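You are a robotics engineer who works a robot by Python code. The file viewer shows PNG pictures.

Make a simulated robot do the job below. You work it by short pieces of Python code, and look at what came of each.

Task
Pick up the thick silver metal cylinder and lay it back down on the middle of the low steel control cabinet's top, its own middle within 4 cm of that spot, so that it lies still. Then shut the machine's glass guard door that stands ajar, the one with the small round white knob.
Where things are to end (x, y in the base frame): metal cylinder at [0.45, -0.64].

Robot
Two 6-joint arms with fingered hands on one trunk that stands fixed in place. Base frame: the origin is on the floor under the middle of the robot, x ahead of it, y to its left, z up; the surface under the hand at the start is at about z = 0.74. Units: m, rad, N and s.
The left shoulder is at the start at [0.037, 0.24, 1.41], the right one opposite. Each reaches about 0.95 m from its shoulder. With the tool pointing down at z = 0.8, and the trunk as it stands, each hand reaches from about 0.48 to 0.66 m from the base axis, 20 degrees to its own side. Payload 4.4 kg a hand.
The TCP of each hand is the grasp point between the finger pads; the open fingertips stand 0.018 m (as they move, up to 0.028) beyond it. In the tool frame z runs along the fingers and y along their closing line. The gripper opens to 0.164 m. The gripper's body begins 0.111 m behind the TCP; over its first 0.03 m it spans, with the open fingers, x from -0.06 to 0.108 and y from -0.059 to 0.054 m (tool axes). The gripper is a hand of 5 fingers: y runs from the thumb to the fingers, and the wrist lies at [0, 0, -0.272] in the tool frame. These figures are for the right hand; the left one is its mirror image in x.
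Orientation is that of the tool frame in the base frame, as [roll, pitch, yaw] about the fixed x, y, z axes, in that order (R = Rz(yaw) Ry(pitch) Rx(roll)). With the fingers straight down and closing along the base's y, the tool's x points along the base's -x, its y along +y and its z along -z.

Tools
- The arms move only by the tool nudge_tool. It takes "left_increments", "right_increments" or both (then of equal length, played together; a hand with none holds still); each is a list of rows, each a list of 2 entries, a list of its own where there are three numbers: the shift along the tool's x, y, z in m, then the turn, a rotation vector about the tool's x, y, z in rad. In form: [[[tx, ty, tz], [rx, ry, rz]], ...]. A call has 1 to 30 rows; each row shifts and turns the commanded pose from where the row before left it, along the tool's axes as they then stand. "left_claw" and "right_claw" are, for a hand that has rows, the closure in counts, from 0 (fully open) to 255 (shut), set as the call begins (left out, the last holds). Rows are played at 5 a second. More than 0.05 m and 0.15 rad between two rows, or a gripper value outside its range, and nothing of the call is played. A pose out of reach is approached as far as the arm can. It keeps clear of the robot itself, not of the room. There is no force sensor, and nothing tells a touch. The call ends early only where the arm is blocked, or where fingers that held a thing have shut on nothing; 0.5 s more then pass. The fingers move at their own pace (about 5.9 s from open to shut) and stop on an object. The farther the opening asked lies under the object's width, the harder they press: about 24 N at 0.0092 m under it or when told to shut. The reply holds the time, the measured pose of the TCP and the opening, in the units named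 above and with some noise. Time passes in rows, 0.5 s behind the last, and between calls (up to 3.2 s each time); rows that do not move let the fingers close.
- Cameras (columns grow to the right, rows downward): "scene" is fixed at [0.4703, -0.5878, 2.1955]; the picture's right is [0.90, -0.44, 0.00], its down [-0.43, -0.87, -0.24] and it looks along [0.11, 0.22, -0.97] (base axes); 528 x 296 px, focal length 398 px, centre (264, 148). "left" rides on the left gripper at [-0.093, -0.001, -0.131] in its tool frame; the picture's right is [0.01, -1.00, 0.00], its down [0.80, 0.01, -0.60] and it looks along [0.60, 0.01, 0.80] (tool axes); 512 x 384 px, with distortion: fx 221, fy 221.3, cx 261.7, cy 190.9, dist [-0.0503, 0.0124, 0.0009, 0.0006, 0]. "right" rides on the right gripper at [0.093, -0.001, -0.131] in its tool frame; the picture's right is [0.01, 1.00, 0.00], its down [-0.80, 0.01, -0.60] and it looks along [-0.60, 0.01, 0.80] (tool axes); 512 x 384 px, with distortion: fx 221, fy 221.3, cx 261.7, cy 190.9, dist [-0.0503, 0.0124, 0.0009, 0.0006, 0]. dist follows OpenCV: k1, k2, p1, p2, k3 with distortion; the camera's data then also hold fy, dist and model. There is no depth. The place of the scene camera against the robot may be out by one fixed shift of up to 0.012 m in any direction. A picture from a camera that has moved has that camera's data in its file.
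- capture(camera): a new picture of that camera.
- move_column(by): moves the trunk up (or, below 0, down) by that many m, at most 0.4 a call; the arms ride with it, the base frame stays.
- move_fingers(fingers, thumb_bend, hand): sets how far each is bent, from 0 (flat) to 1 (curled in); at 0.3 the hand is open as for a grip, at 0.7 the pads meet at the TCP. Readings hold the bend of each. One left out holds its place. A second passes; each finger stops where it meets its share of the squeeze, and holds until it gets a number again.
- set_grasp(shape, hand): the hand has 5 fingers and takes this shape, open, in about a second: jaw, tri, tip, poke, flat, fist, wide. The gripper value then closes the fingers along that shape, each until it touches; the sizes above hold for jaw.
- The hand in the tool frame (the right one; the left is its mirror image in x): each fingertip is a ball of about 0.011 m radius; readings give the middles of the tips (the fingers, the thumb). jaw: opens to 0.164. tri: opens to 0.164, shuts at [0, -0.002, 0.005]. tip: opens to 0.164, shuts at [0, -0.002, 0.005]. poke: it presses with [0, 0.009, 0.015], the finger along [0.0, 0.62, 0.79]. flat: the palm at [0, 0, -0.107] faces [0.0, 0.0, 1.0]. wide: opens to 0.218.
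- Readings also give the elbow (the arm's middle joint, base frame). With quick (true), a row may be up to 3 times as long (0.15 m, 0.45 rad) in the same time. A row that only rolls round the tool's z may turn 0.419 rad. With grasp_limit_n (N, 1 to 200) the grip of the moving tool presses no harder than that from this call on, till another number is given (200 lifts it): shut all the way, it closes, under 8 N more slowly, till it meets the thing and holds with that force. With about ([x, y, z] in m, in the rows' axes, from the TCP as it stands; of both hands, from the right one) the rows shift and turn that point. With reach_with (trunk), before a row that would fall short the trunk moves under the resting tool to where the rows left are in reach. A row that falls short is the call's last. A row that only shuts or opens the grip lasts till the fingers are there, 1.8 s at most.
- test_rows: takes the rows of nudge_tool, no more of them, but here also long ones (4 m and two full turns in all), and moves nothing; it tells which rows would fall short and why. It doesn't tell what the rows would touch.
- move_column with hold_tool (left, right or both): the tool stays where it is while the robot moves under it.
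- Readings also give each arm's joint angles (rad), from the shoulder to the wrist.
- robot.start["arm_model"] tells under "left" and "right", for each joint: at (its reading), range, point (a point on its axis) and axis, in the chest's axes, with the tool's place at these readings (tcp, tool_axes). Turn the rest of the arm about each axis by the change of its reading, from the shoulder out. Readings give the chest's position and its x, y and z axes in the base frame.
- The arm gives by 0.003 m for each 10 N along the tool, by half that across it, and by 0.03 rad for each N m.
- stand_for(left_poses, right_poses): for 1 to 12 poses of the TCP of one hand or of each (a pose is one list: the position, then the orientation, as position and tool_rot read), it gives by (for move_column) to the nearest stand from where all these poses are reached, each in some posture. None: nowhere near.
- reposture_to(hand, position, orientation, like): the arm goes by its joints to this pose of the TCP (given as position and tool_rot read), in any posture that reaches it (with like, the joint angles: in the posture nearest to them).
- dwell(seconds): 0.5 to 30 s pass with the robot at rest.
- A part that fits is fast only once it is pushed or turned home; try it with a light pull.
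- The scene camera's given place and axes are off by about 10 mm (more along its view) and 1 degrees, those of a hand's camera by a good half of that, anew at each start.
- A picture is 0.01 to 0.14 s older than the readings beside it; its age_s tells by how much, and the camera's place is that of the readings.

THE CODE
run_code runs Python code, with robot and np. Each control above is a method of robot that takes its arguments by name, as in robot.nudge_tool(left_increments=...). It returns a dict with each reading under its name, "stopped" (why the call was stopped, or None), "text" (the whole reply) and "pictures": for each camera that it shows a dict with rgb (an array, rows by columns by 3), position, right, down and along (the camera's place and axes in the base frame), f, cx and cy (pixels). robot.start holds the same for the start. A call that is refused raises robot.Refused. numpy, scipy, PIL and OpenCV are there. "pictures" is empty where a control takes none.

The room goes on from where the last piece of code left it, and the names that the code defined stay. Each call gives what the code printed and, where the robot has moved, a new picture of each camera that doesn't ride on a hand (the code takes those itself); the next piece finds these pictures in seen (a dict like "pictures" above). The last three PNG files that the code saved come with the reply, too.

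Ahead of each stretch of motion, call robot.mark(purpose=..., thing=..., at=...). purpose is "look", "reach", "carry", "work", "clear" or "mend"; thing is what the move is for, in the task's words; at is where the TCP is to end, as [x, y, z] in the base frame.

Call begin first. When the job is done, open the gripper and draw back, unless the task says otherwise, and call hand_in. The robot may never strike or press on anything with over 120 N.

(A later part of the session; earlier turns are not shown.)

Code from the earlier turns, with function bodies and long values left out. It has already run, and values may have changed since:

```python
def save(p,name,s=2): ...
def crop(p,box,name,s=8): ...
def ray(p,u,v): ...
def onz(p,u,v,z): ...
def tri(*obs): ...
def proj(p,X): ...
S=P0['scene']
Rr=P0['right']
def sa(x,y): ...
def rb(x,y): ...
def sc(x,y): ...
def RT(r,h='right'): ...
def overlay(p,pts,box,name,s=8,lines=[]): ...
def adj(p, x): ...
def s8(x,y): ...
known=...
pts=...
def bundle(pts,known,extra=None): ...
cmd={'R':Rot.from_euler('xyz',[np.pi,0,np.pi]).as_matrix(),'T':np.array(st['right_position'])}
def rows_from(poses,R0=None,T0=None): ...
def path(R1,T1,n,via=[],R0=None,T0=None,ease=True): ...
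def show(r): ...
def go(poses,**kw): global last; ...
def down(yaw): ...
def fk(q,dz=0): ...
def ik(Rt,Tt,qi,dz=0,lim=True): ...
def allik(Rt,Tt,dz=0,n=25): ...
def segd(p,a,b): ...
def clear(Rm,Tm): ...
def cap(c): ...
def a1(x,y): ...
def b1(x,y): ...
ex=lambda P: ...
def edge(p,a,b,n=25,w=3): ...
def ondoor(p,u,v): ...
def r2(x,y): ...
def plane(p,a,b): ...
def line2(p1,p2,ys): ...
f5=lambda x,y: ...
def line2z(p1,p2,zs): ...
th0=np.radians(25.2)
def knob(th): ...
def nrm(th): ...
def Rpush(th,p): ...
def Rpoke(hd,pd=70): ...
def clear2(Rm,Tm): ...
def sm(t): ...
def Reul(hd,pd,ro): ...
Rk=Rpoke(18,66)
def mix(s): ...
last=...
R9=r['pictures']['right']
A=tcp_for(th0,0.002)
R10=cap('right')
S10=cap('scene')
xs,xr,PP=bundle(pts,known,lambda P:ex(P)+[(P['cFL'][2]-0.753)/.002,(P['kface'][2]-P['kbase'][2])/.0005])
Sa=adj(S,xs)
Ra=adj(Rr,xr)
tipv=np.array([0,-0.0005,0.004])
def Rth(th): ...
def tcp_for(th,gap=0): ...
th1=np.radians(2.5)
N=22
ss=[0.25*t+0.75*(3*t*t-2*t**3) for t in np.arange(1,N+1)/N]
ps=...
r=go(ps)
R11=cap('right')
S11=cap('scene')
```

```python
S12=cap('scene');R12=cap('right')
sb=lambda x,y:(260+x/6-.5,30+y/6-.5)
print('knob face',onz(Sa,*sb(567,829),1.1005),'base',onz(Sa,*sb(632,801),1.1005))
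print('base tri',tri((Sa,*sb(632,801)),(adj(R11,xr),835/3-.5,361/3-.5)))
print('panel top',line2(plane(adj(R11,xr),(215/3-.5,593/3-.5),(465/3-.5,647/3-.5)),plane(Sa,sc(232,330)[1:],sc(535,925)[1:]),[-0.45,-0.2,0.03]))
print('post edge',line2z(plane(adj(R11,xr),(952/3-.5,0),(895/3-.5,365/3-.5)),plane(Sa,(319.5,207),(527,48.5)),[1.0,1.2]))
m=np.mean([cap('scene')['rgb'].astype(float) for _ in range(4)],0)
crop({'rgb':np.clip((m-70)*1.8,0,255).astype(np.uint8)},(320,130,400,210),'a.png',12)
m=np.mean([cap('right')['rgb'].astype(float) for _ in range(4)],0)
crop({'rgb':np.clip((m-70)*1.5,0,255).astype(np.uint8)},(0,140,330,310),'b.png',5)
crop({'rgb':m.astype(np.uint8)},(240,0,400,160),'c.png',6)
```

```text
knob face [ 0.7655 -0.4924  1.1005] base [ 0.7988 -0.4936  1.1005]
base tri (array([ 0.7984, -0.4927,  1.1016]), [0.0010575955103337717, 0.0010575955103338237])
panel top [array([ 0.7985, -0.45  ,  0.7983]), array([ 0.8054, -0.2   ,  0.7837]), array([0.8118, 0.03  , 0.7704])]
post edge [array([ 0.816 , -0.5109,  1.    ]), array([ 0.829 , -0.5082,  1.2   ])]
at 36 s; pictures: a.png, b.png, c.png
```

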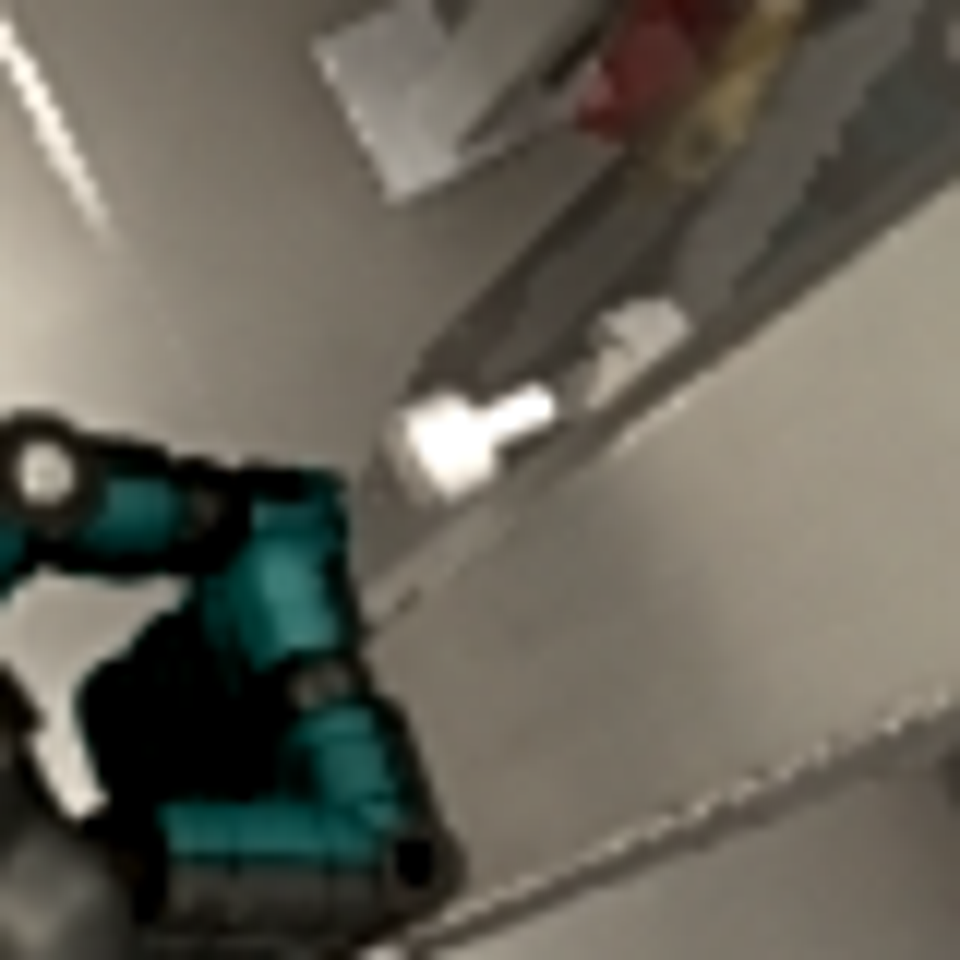

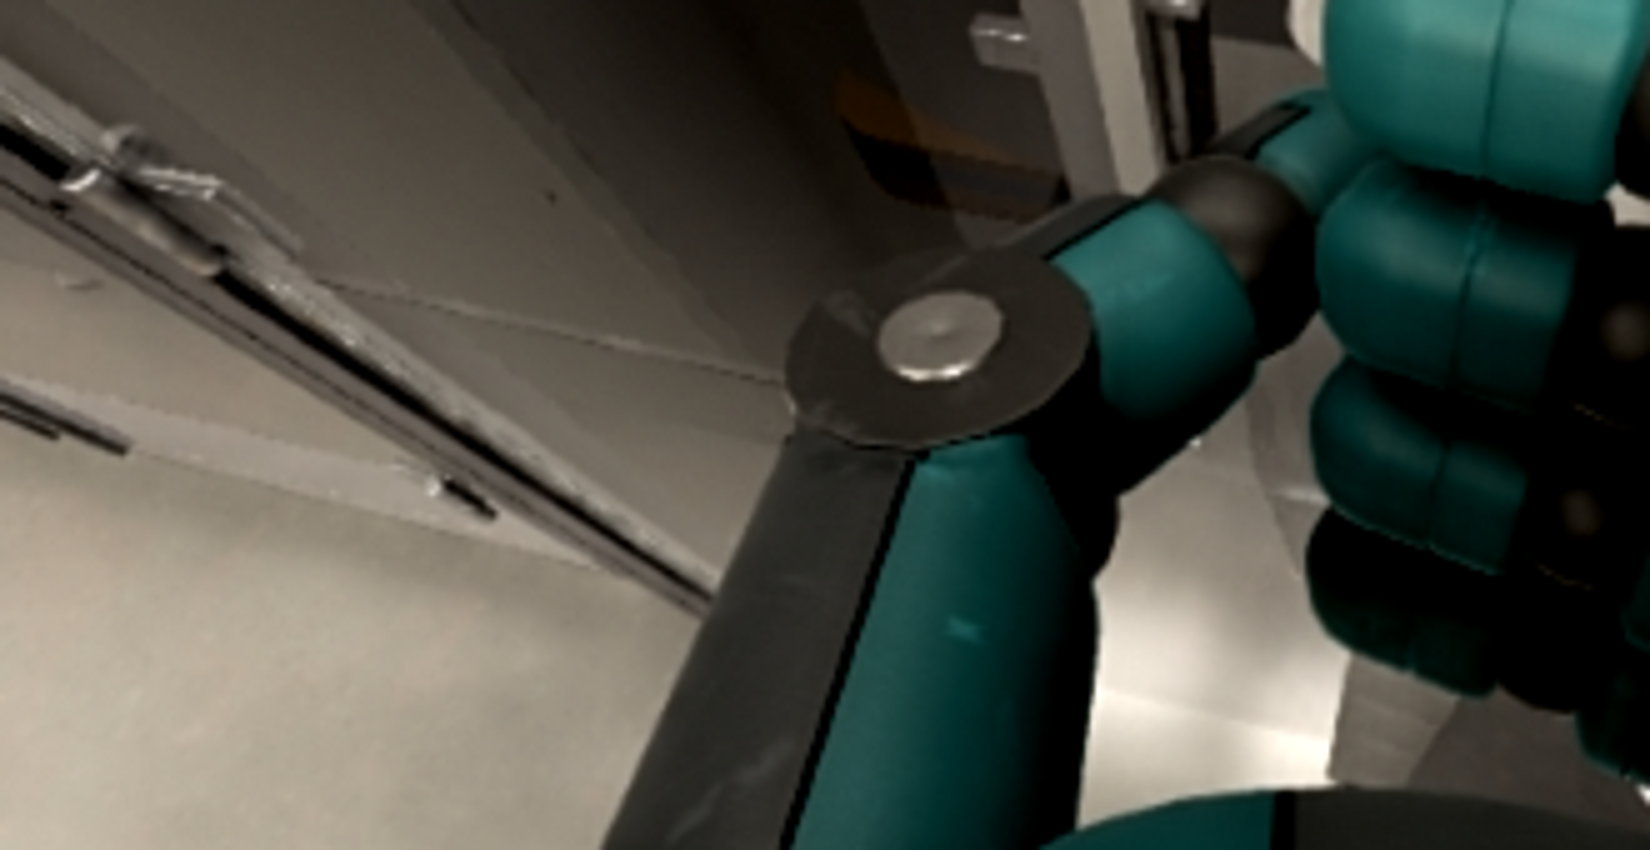

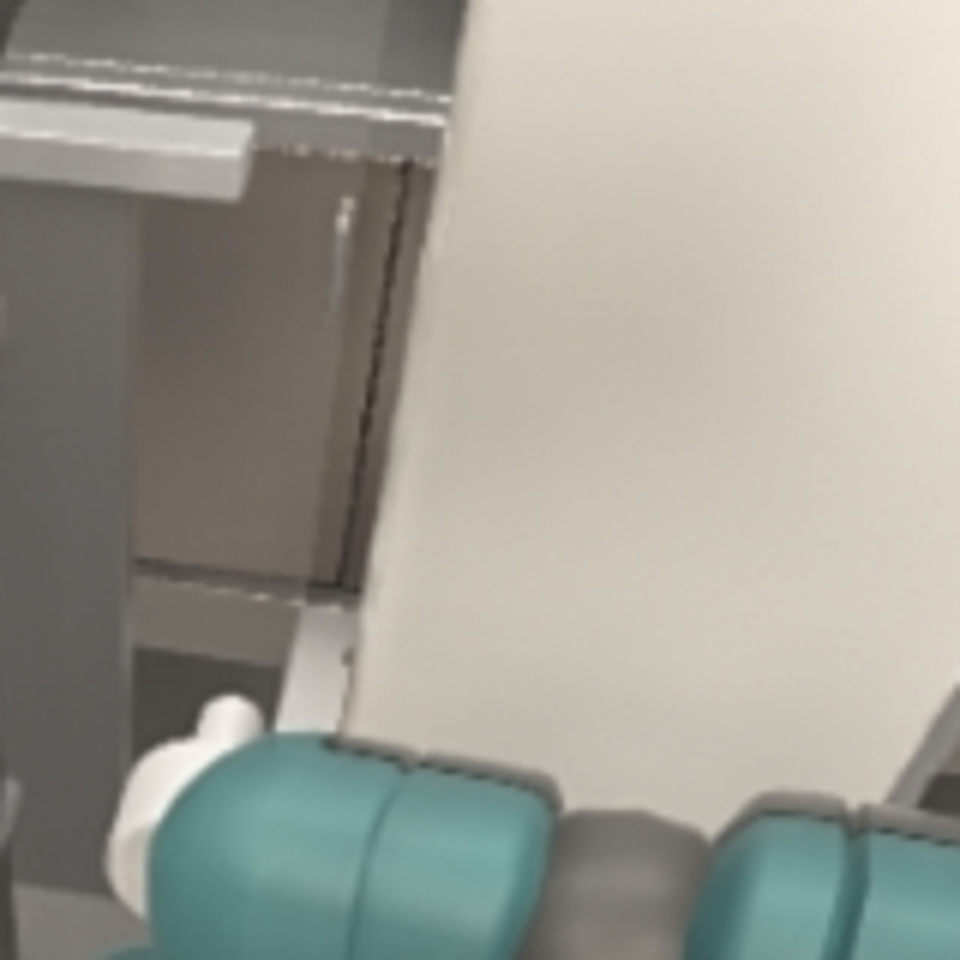

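```python
Rf=cmd['R'];Tf=np.array([0.7655+0.004-0.0135,-0.4926,1.1005])-Rf@tipv
robot.mark(purpose='work',thing='glass guard door',at=Tf.tolist())
r=go(path(Rf,Tf,8))
R13=cap('right');S13=cap('scene');save(R13,'a.png',2)
im=np.hstack([S12['rgb'][130:210,320:400],S13['rgb'][130:210,320:400]]);save({'rgb':im},'b.png',10)
```

```text
t 38.0 stopped None
right_position [0.7431, -0.4942, 1.1006]
right_tool_rot [-3.132, -1.222, 0.189]
right_opening 0.0
right_bend [0.77, 0.7]
right_fingertips [[0.0436, 0.0088, -0.0322], [0.0139, 0.0088, -0.0315], [-0.0136, 0.0092, -0.0313], [-0.0431, 0.0092, -0.032], [0.001, -0.0001, 0.0024]]
right_joint angles [0.36, 0.784, 0.0, 1.25, -1.792, 0.553, -2.206]
right_elbow [0.168, -0.4845, 1.1821]
chest position [0.005, -0.0033, 1.4009]
left_position [0.6531, 0.241, 0.9992]
meas-cmd [-0.0093 -0.0004 -0.0012] [0.0016 0.009  0.0096]
at 38 s; pictures: scene, a.png, b.png
```

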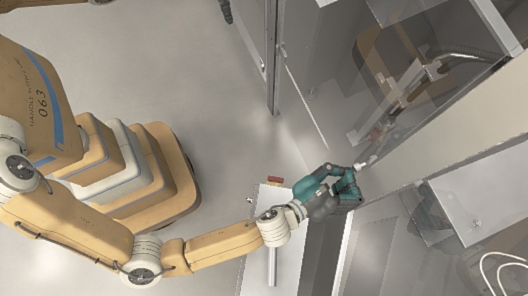

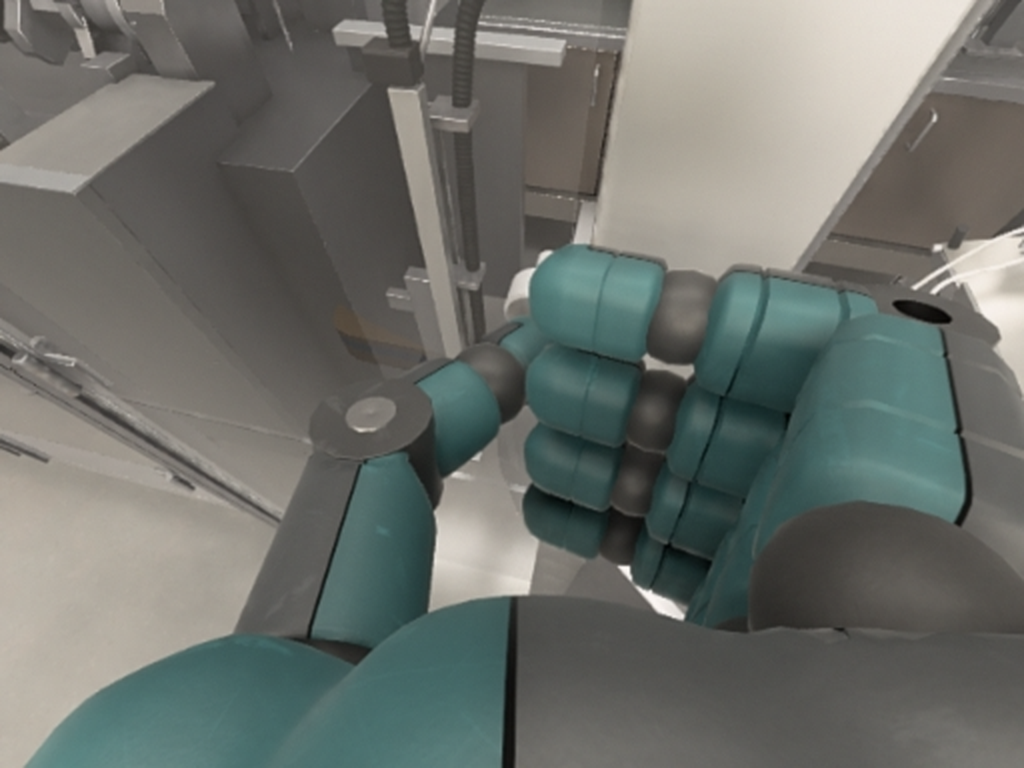

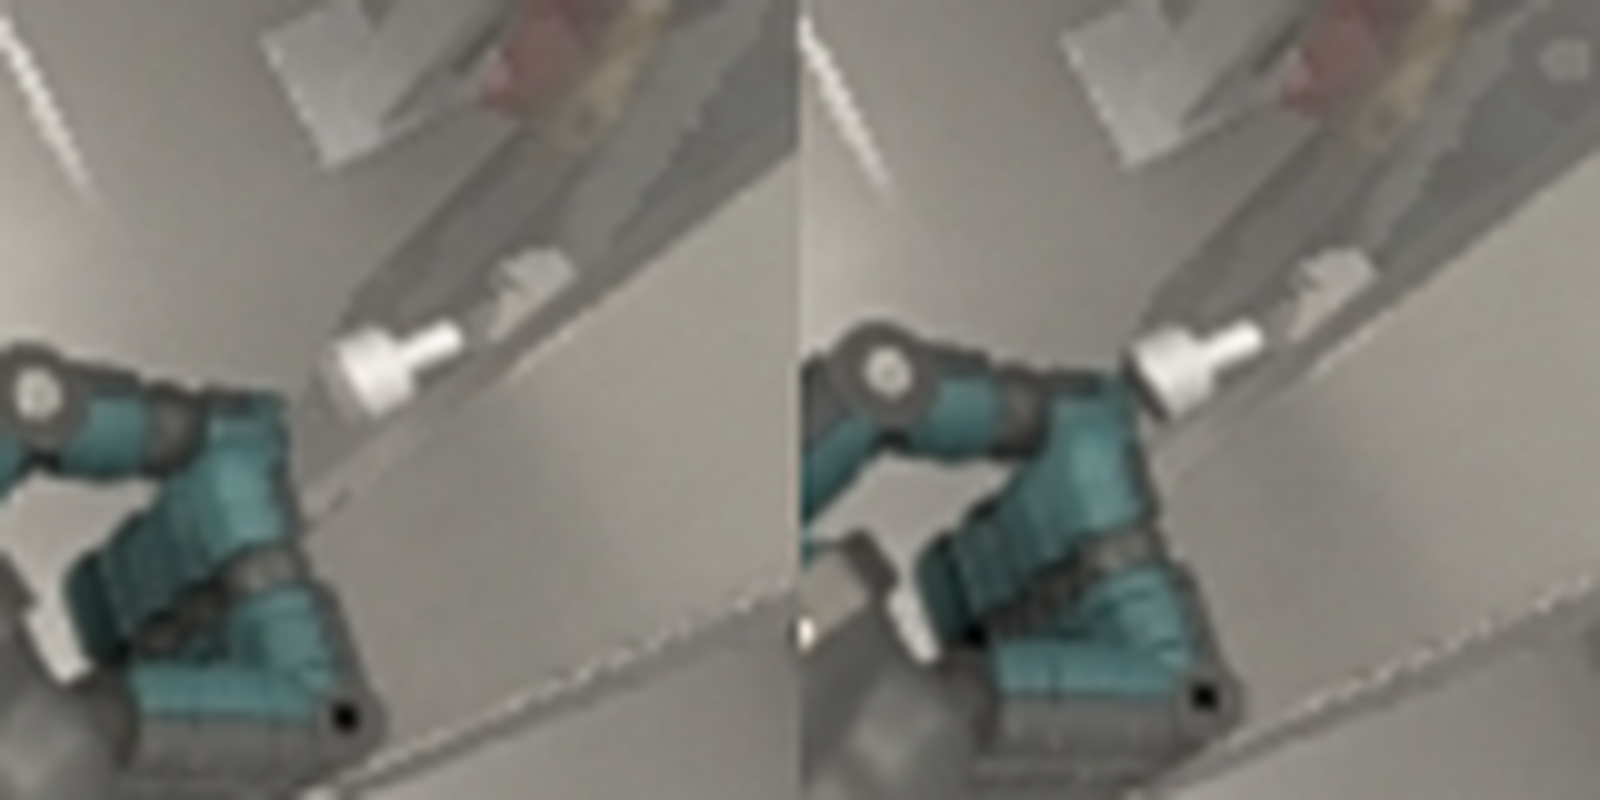

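```python
Tb=np.array([0.59,-0.475,1.115])
robot.mark(purpose='clear',thing='glass guard door',at=Tb.tolist())
r=go(path(Rf,Tb,9))
last=robot.set_grasp(shape='jaw',hand='right');show(last)
R14=cap('right');S14=cap('scene');save(R14,'a.png',2);save(S14,'c.png',3)
im=np.hstack([S13['rgb'][130:210,320:400],S14['rgb'][130:210,320:400]]);save({'rgb':im},'b.png',10)
```

```text
t 41.0 stopped None
right_position [0.5899, -0.4748, 1.1155]
right_tool_rot [-3.132, -1.231, 0.183]
right_opening 0.0
right_bend [0.77, 0.7]
right_fingertips [[0.0436, 0.0088, -0.0322], [0.0139, 0.0088, -0.0315], [-0.0136, 0.0092, -0.0313], [-0.0431, 0.0092, -0.032], [-0.0002, -0.0007, 0.0034]]
right_joint angles [-0.164, 1.084, 0.0, 1.838, -2.059, 0.304, -1.588]
right_elbow [0.0076, -0.5556, 1.2351]
chest position [0.0092, -0.0027, 1.4018]
left_position [0.6535, 0.2405, 0.9975]
meas-cmd [-0.0001  0.0002  0.0005] [0.0032 0.0001 0.0037]
t 41.9 stopped None
right_position [0.59, -0.475, 1.1155]
right_tool_rot [-3.132, -1.231, 0.183]
right_opening 0.1632
right_bend [0.31, 0.3]
right_fingertips [[0.0435, 0.091, 0.007], [0.014, 0.091, 0.0072], [-0.0142, 0.0907, 0.0068], [-0.0435, 0.091, 0.0071], [0.0001, -0.088, 0.0061]]
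right_joint angles [-0.164, 1.084, 0.0, 1.838, -2.059, 0.304, -1.59]
right_elbow [0.0076, -0.5556, 1.2351]
chest position [0.0093, -0.0027, 1.4018]
left_position [0.6536, 0.2405, 0.9976]
meas-cmd [0.     0.     0.0005] [0.0032 0.0001 0.0037]
at 42 s; pictures: scene, a.png, c.png, b.png
```

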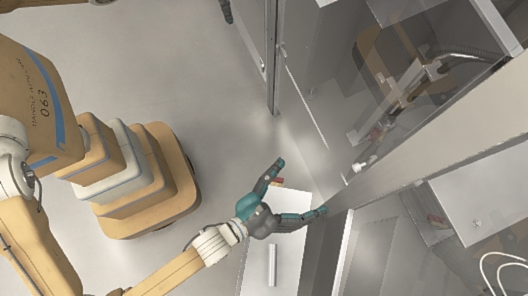

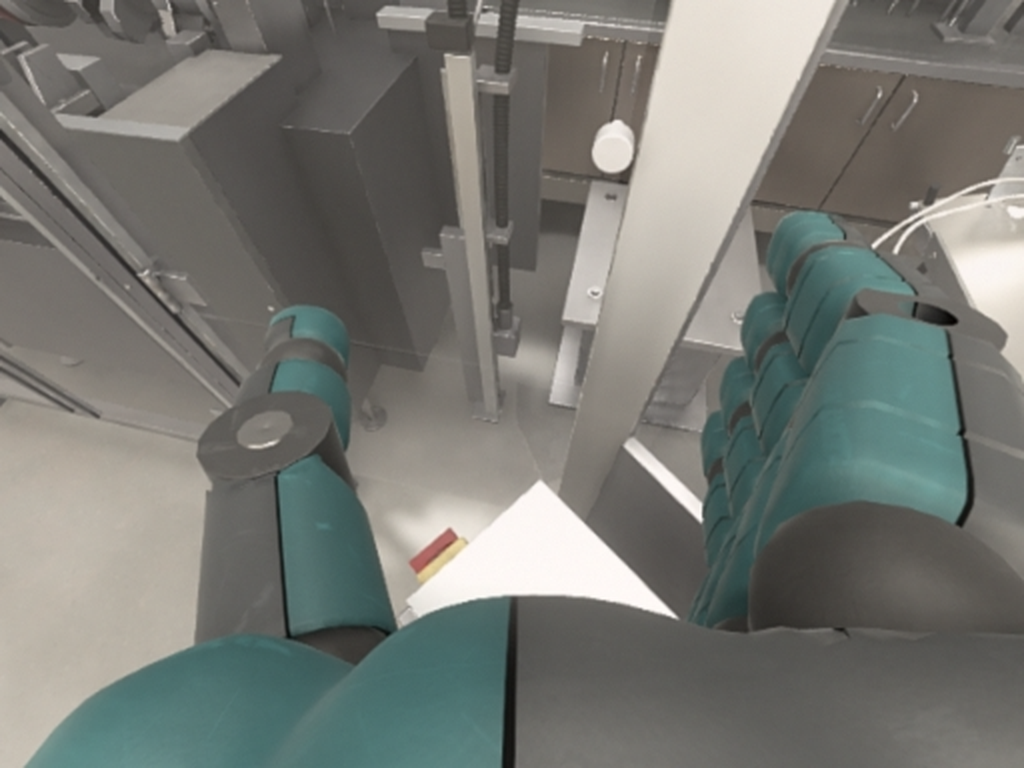

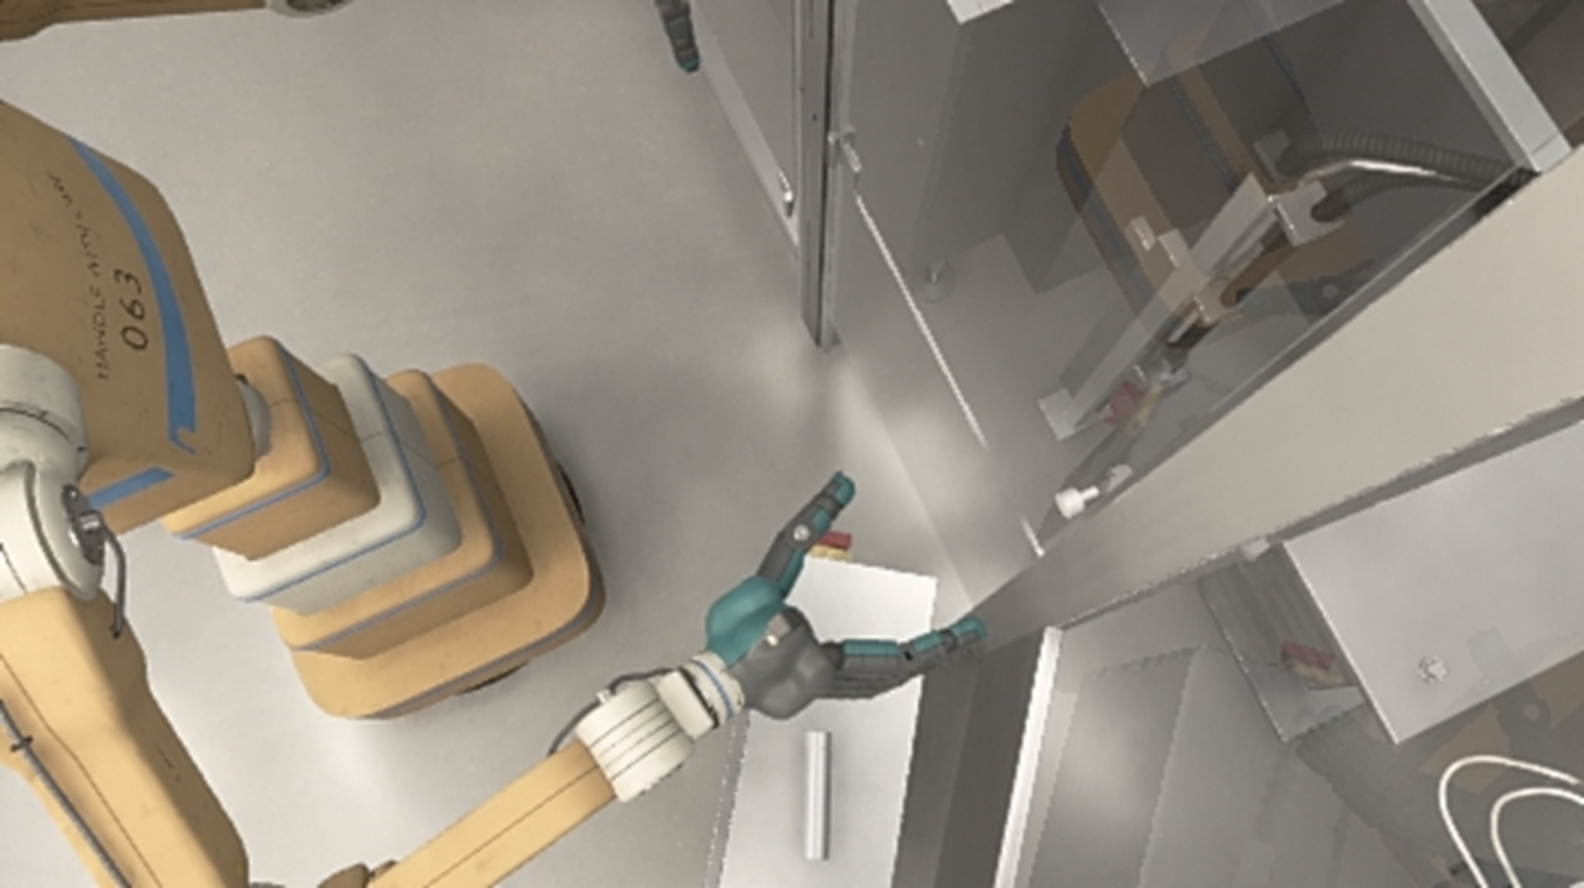

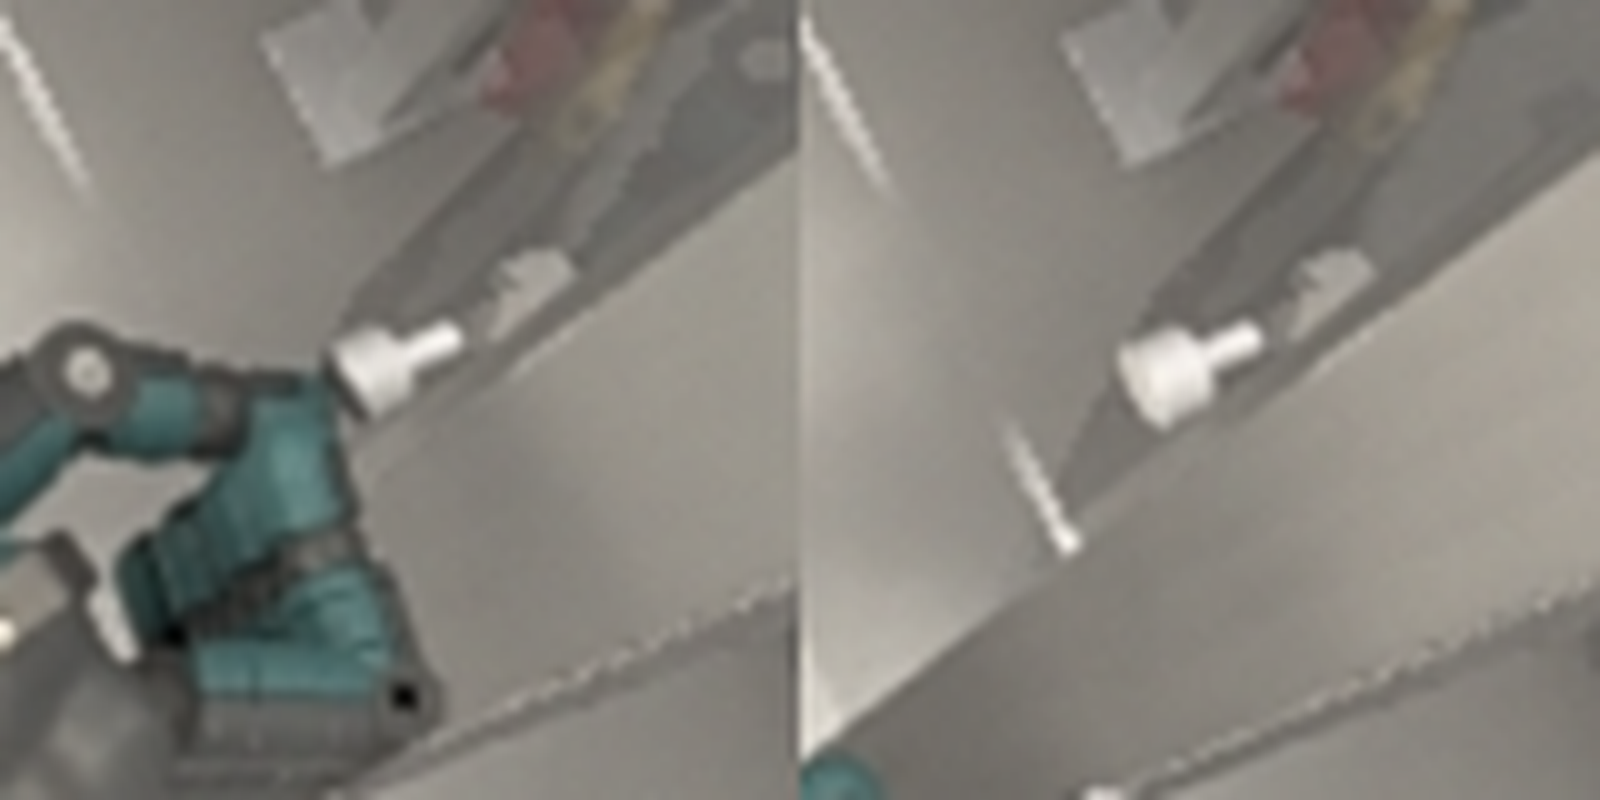

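Request:
hand_in()

```text
Handed in.
```

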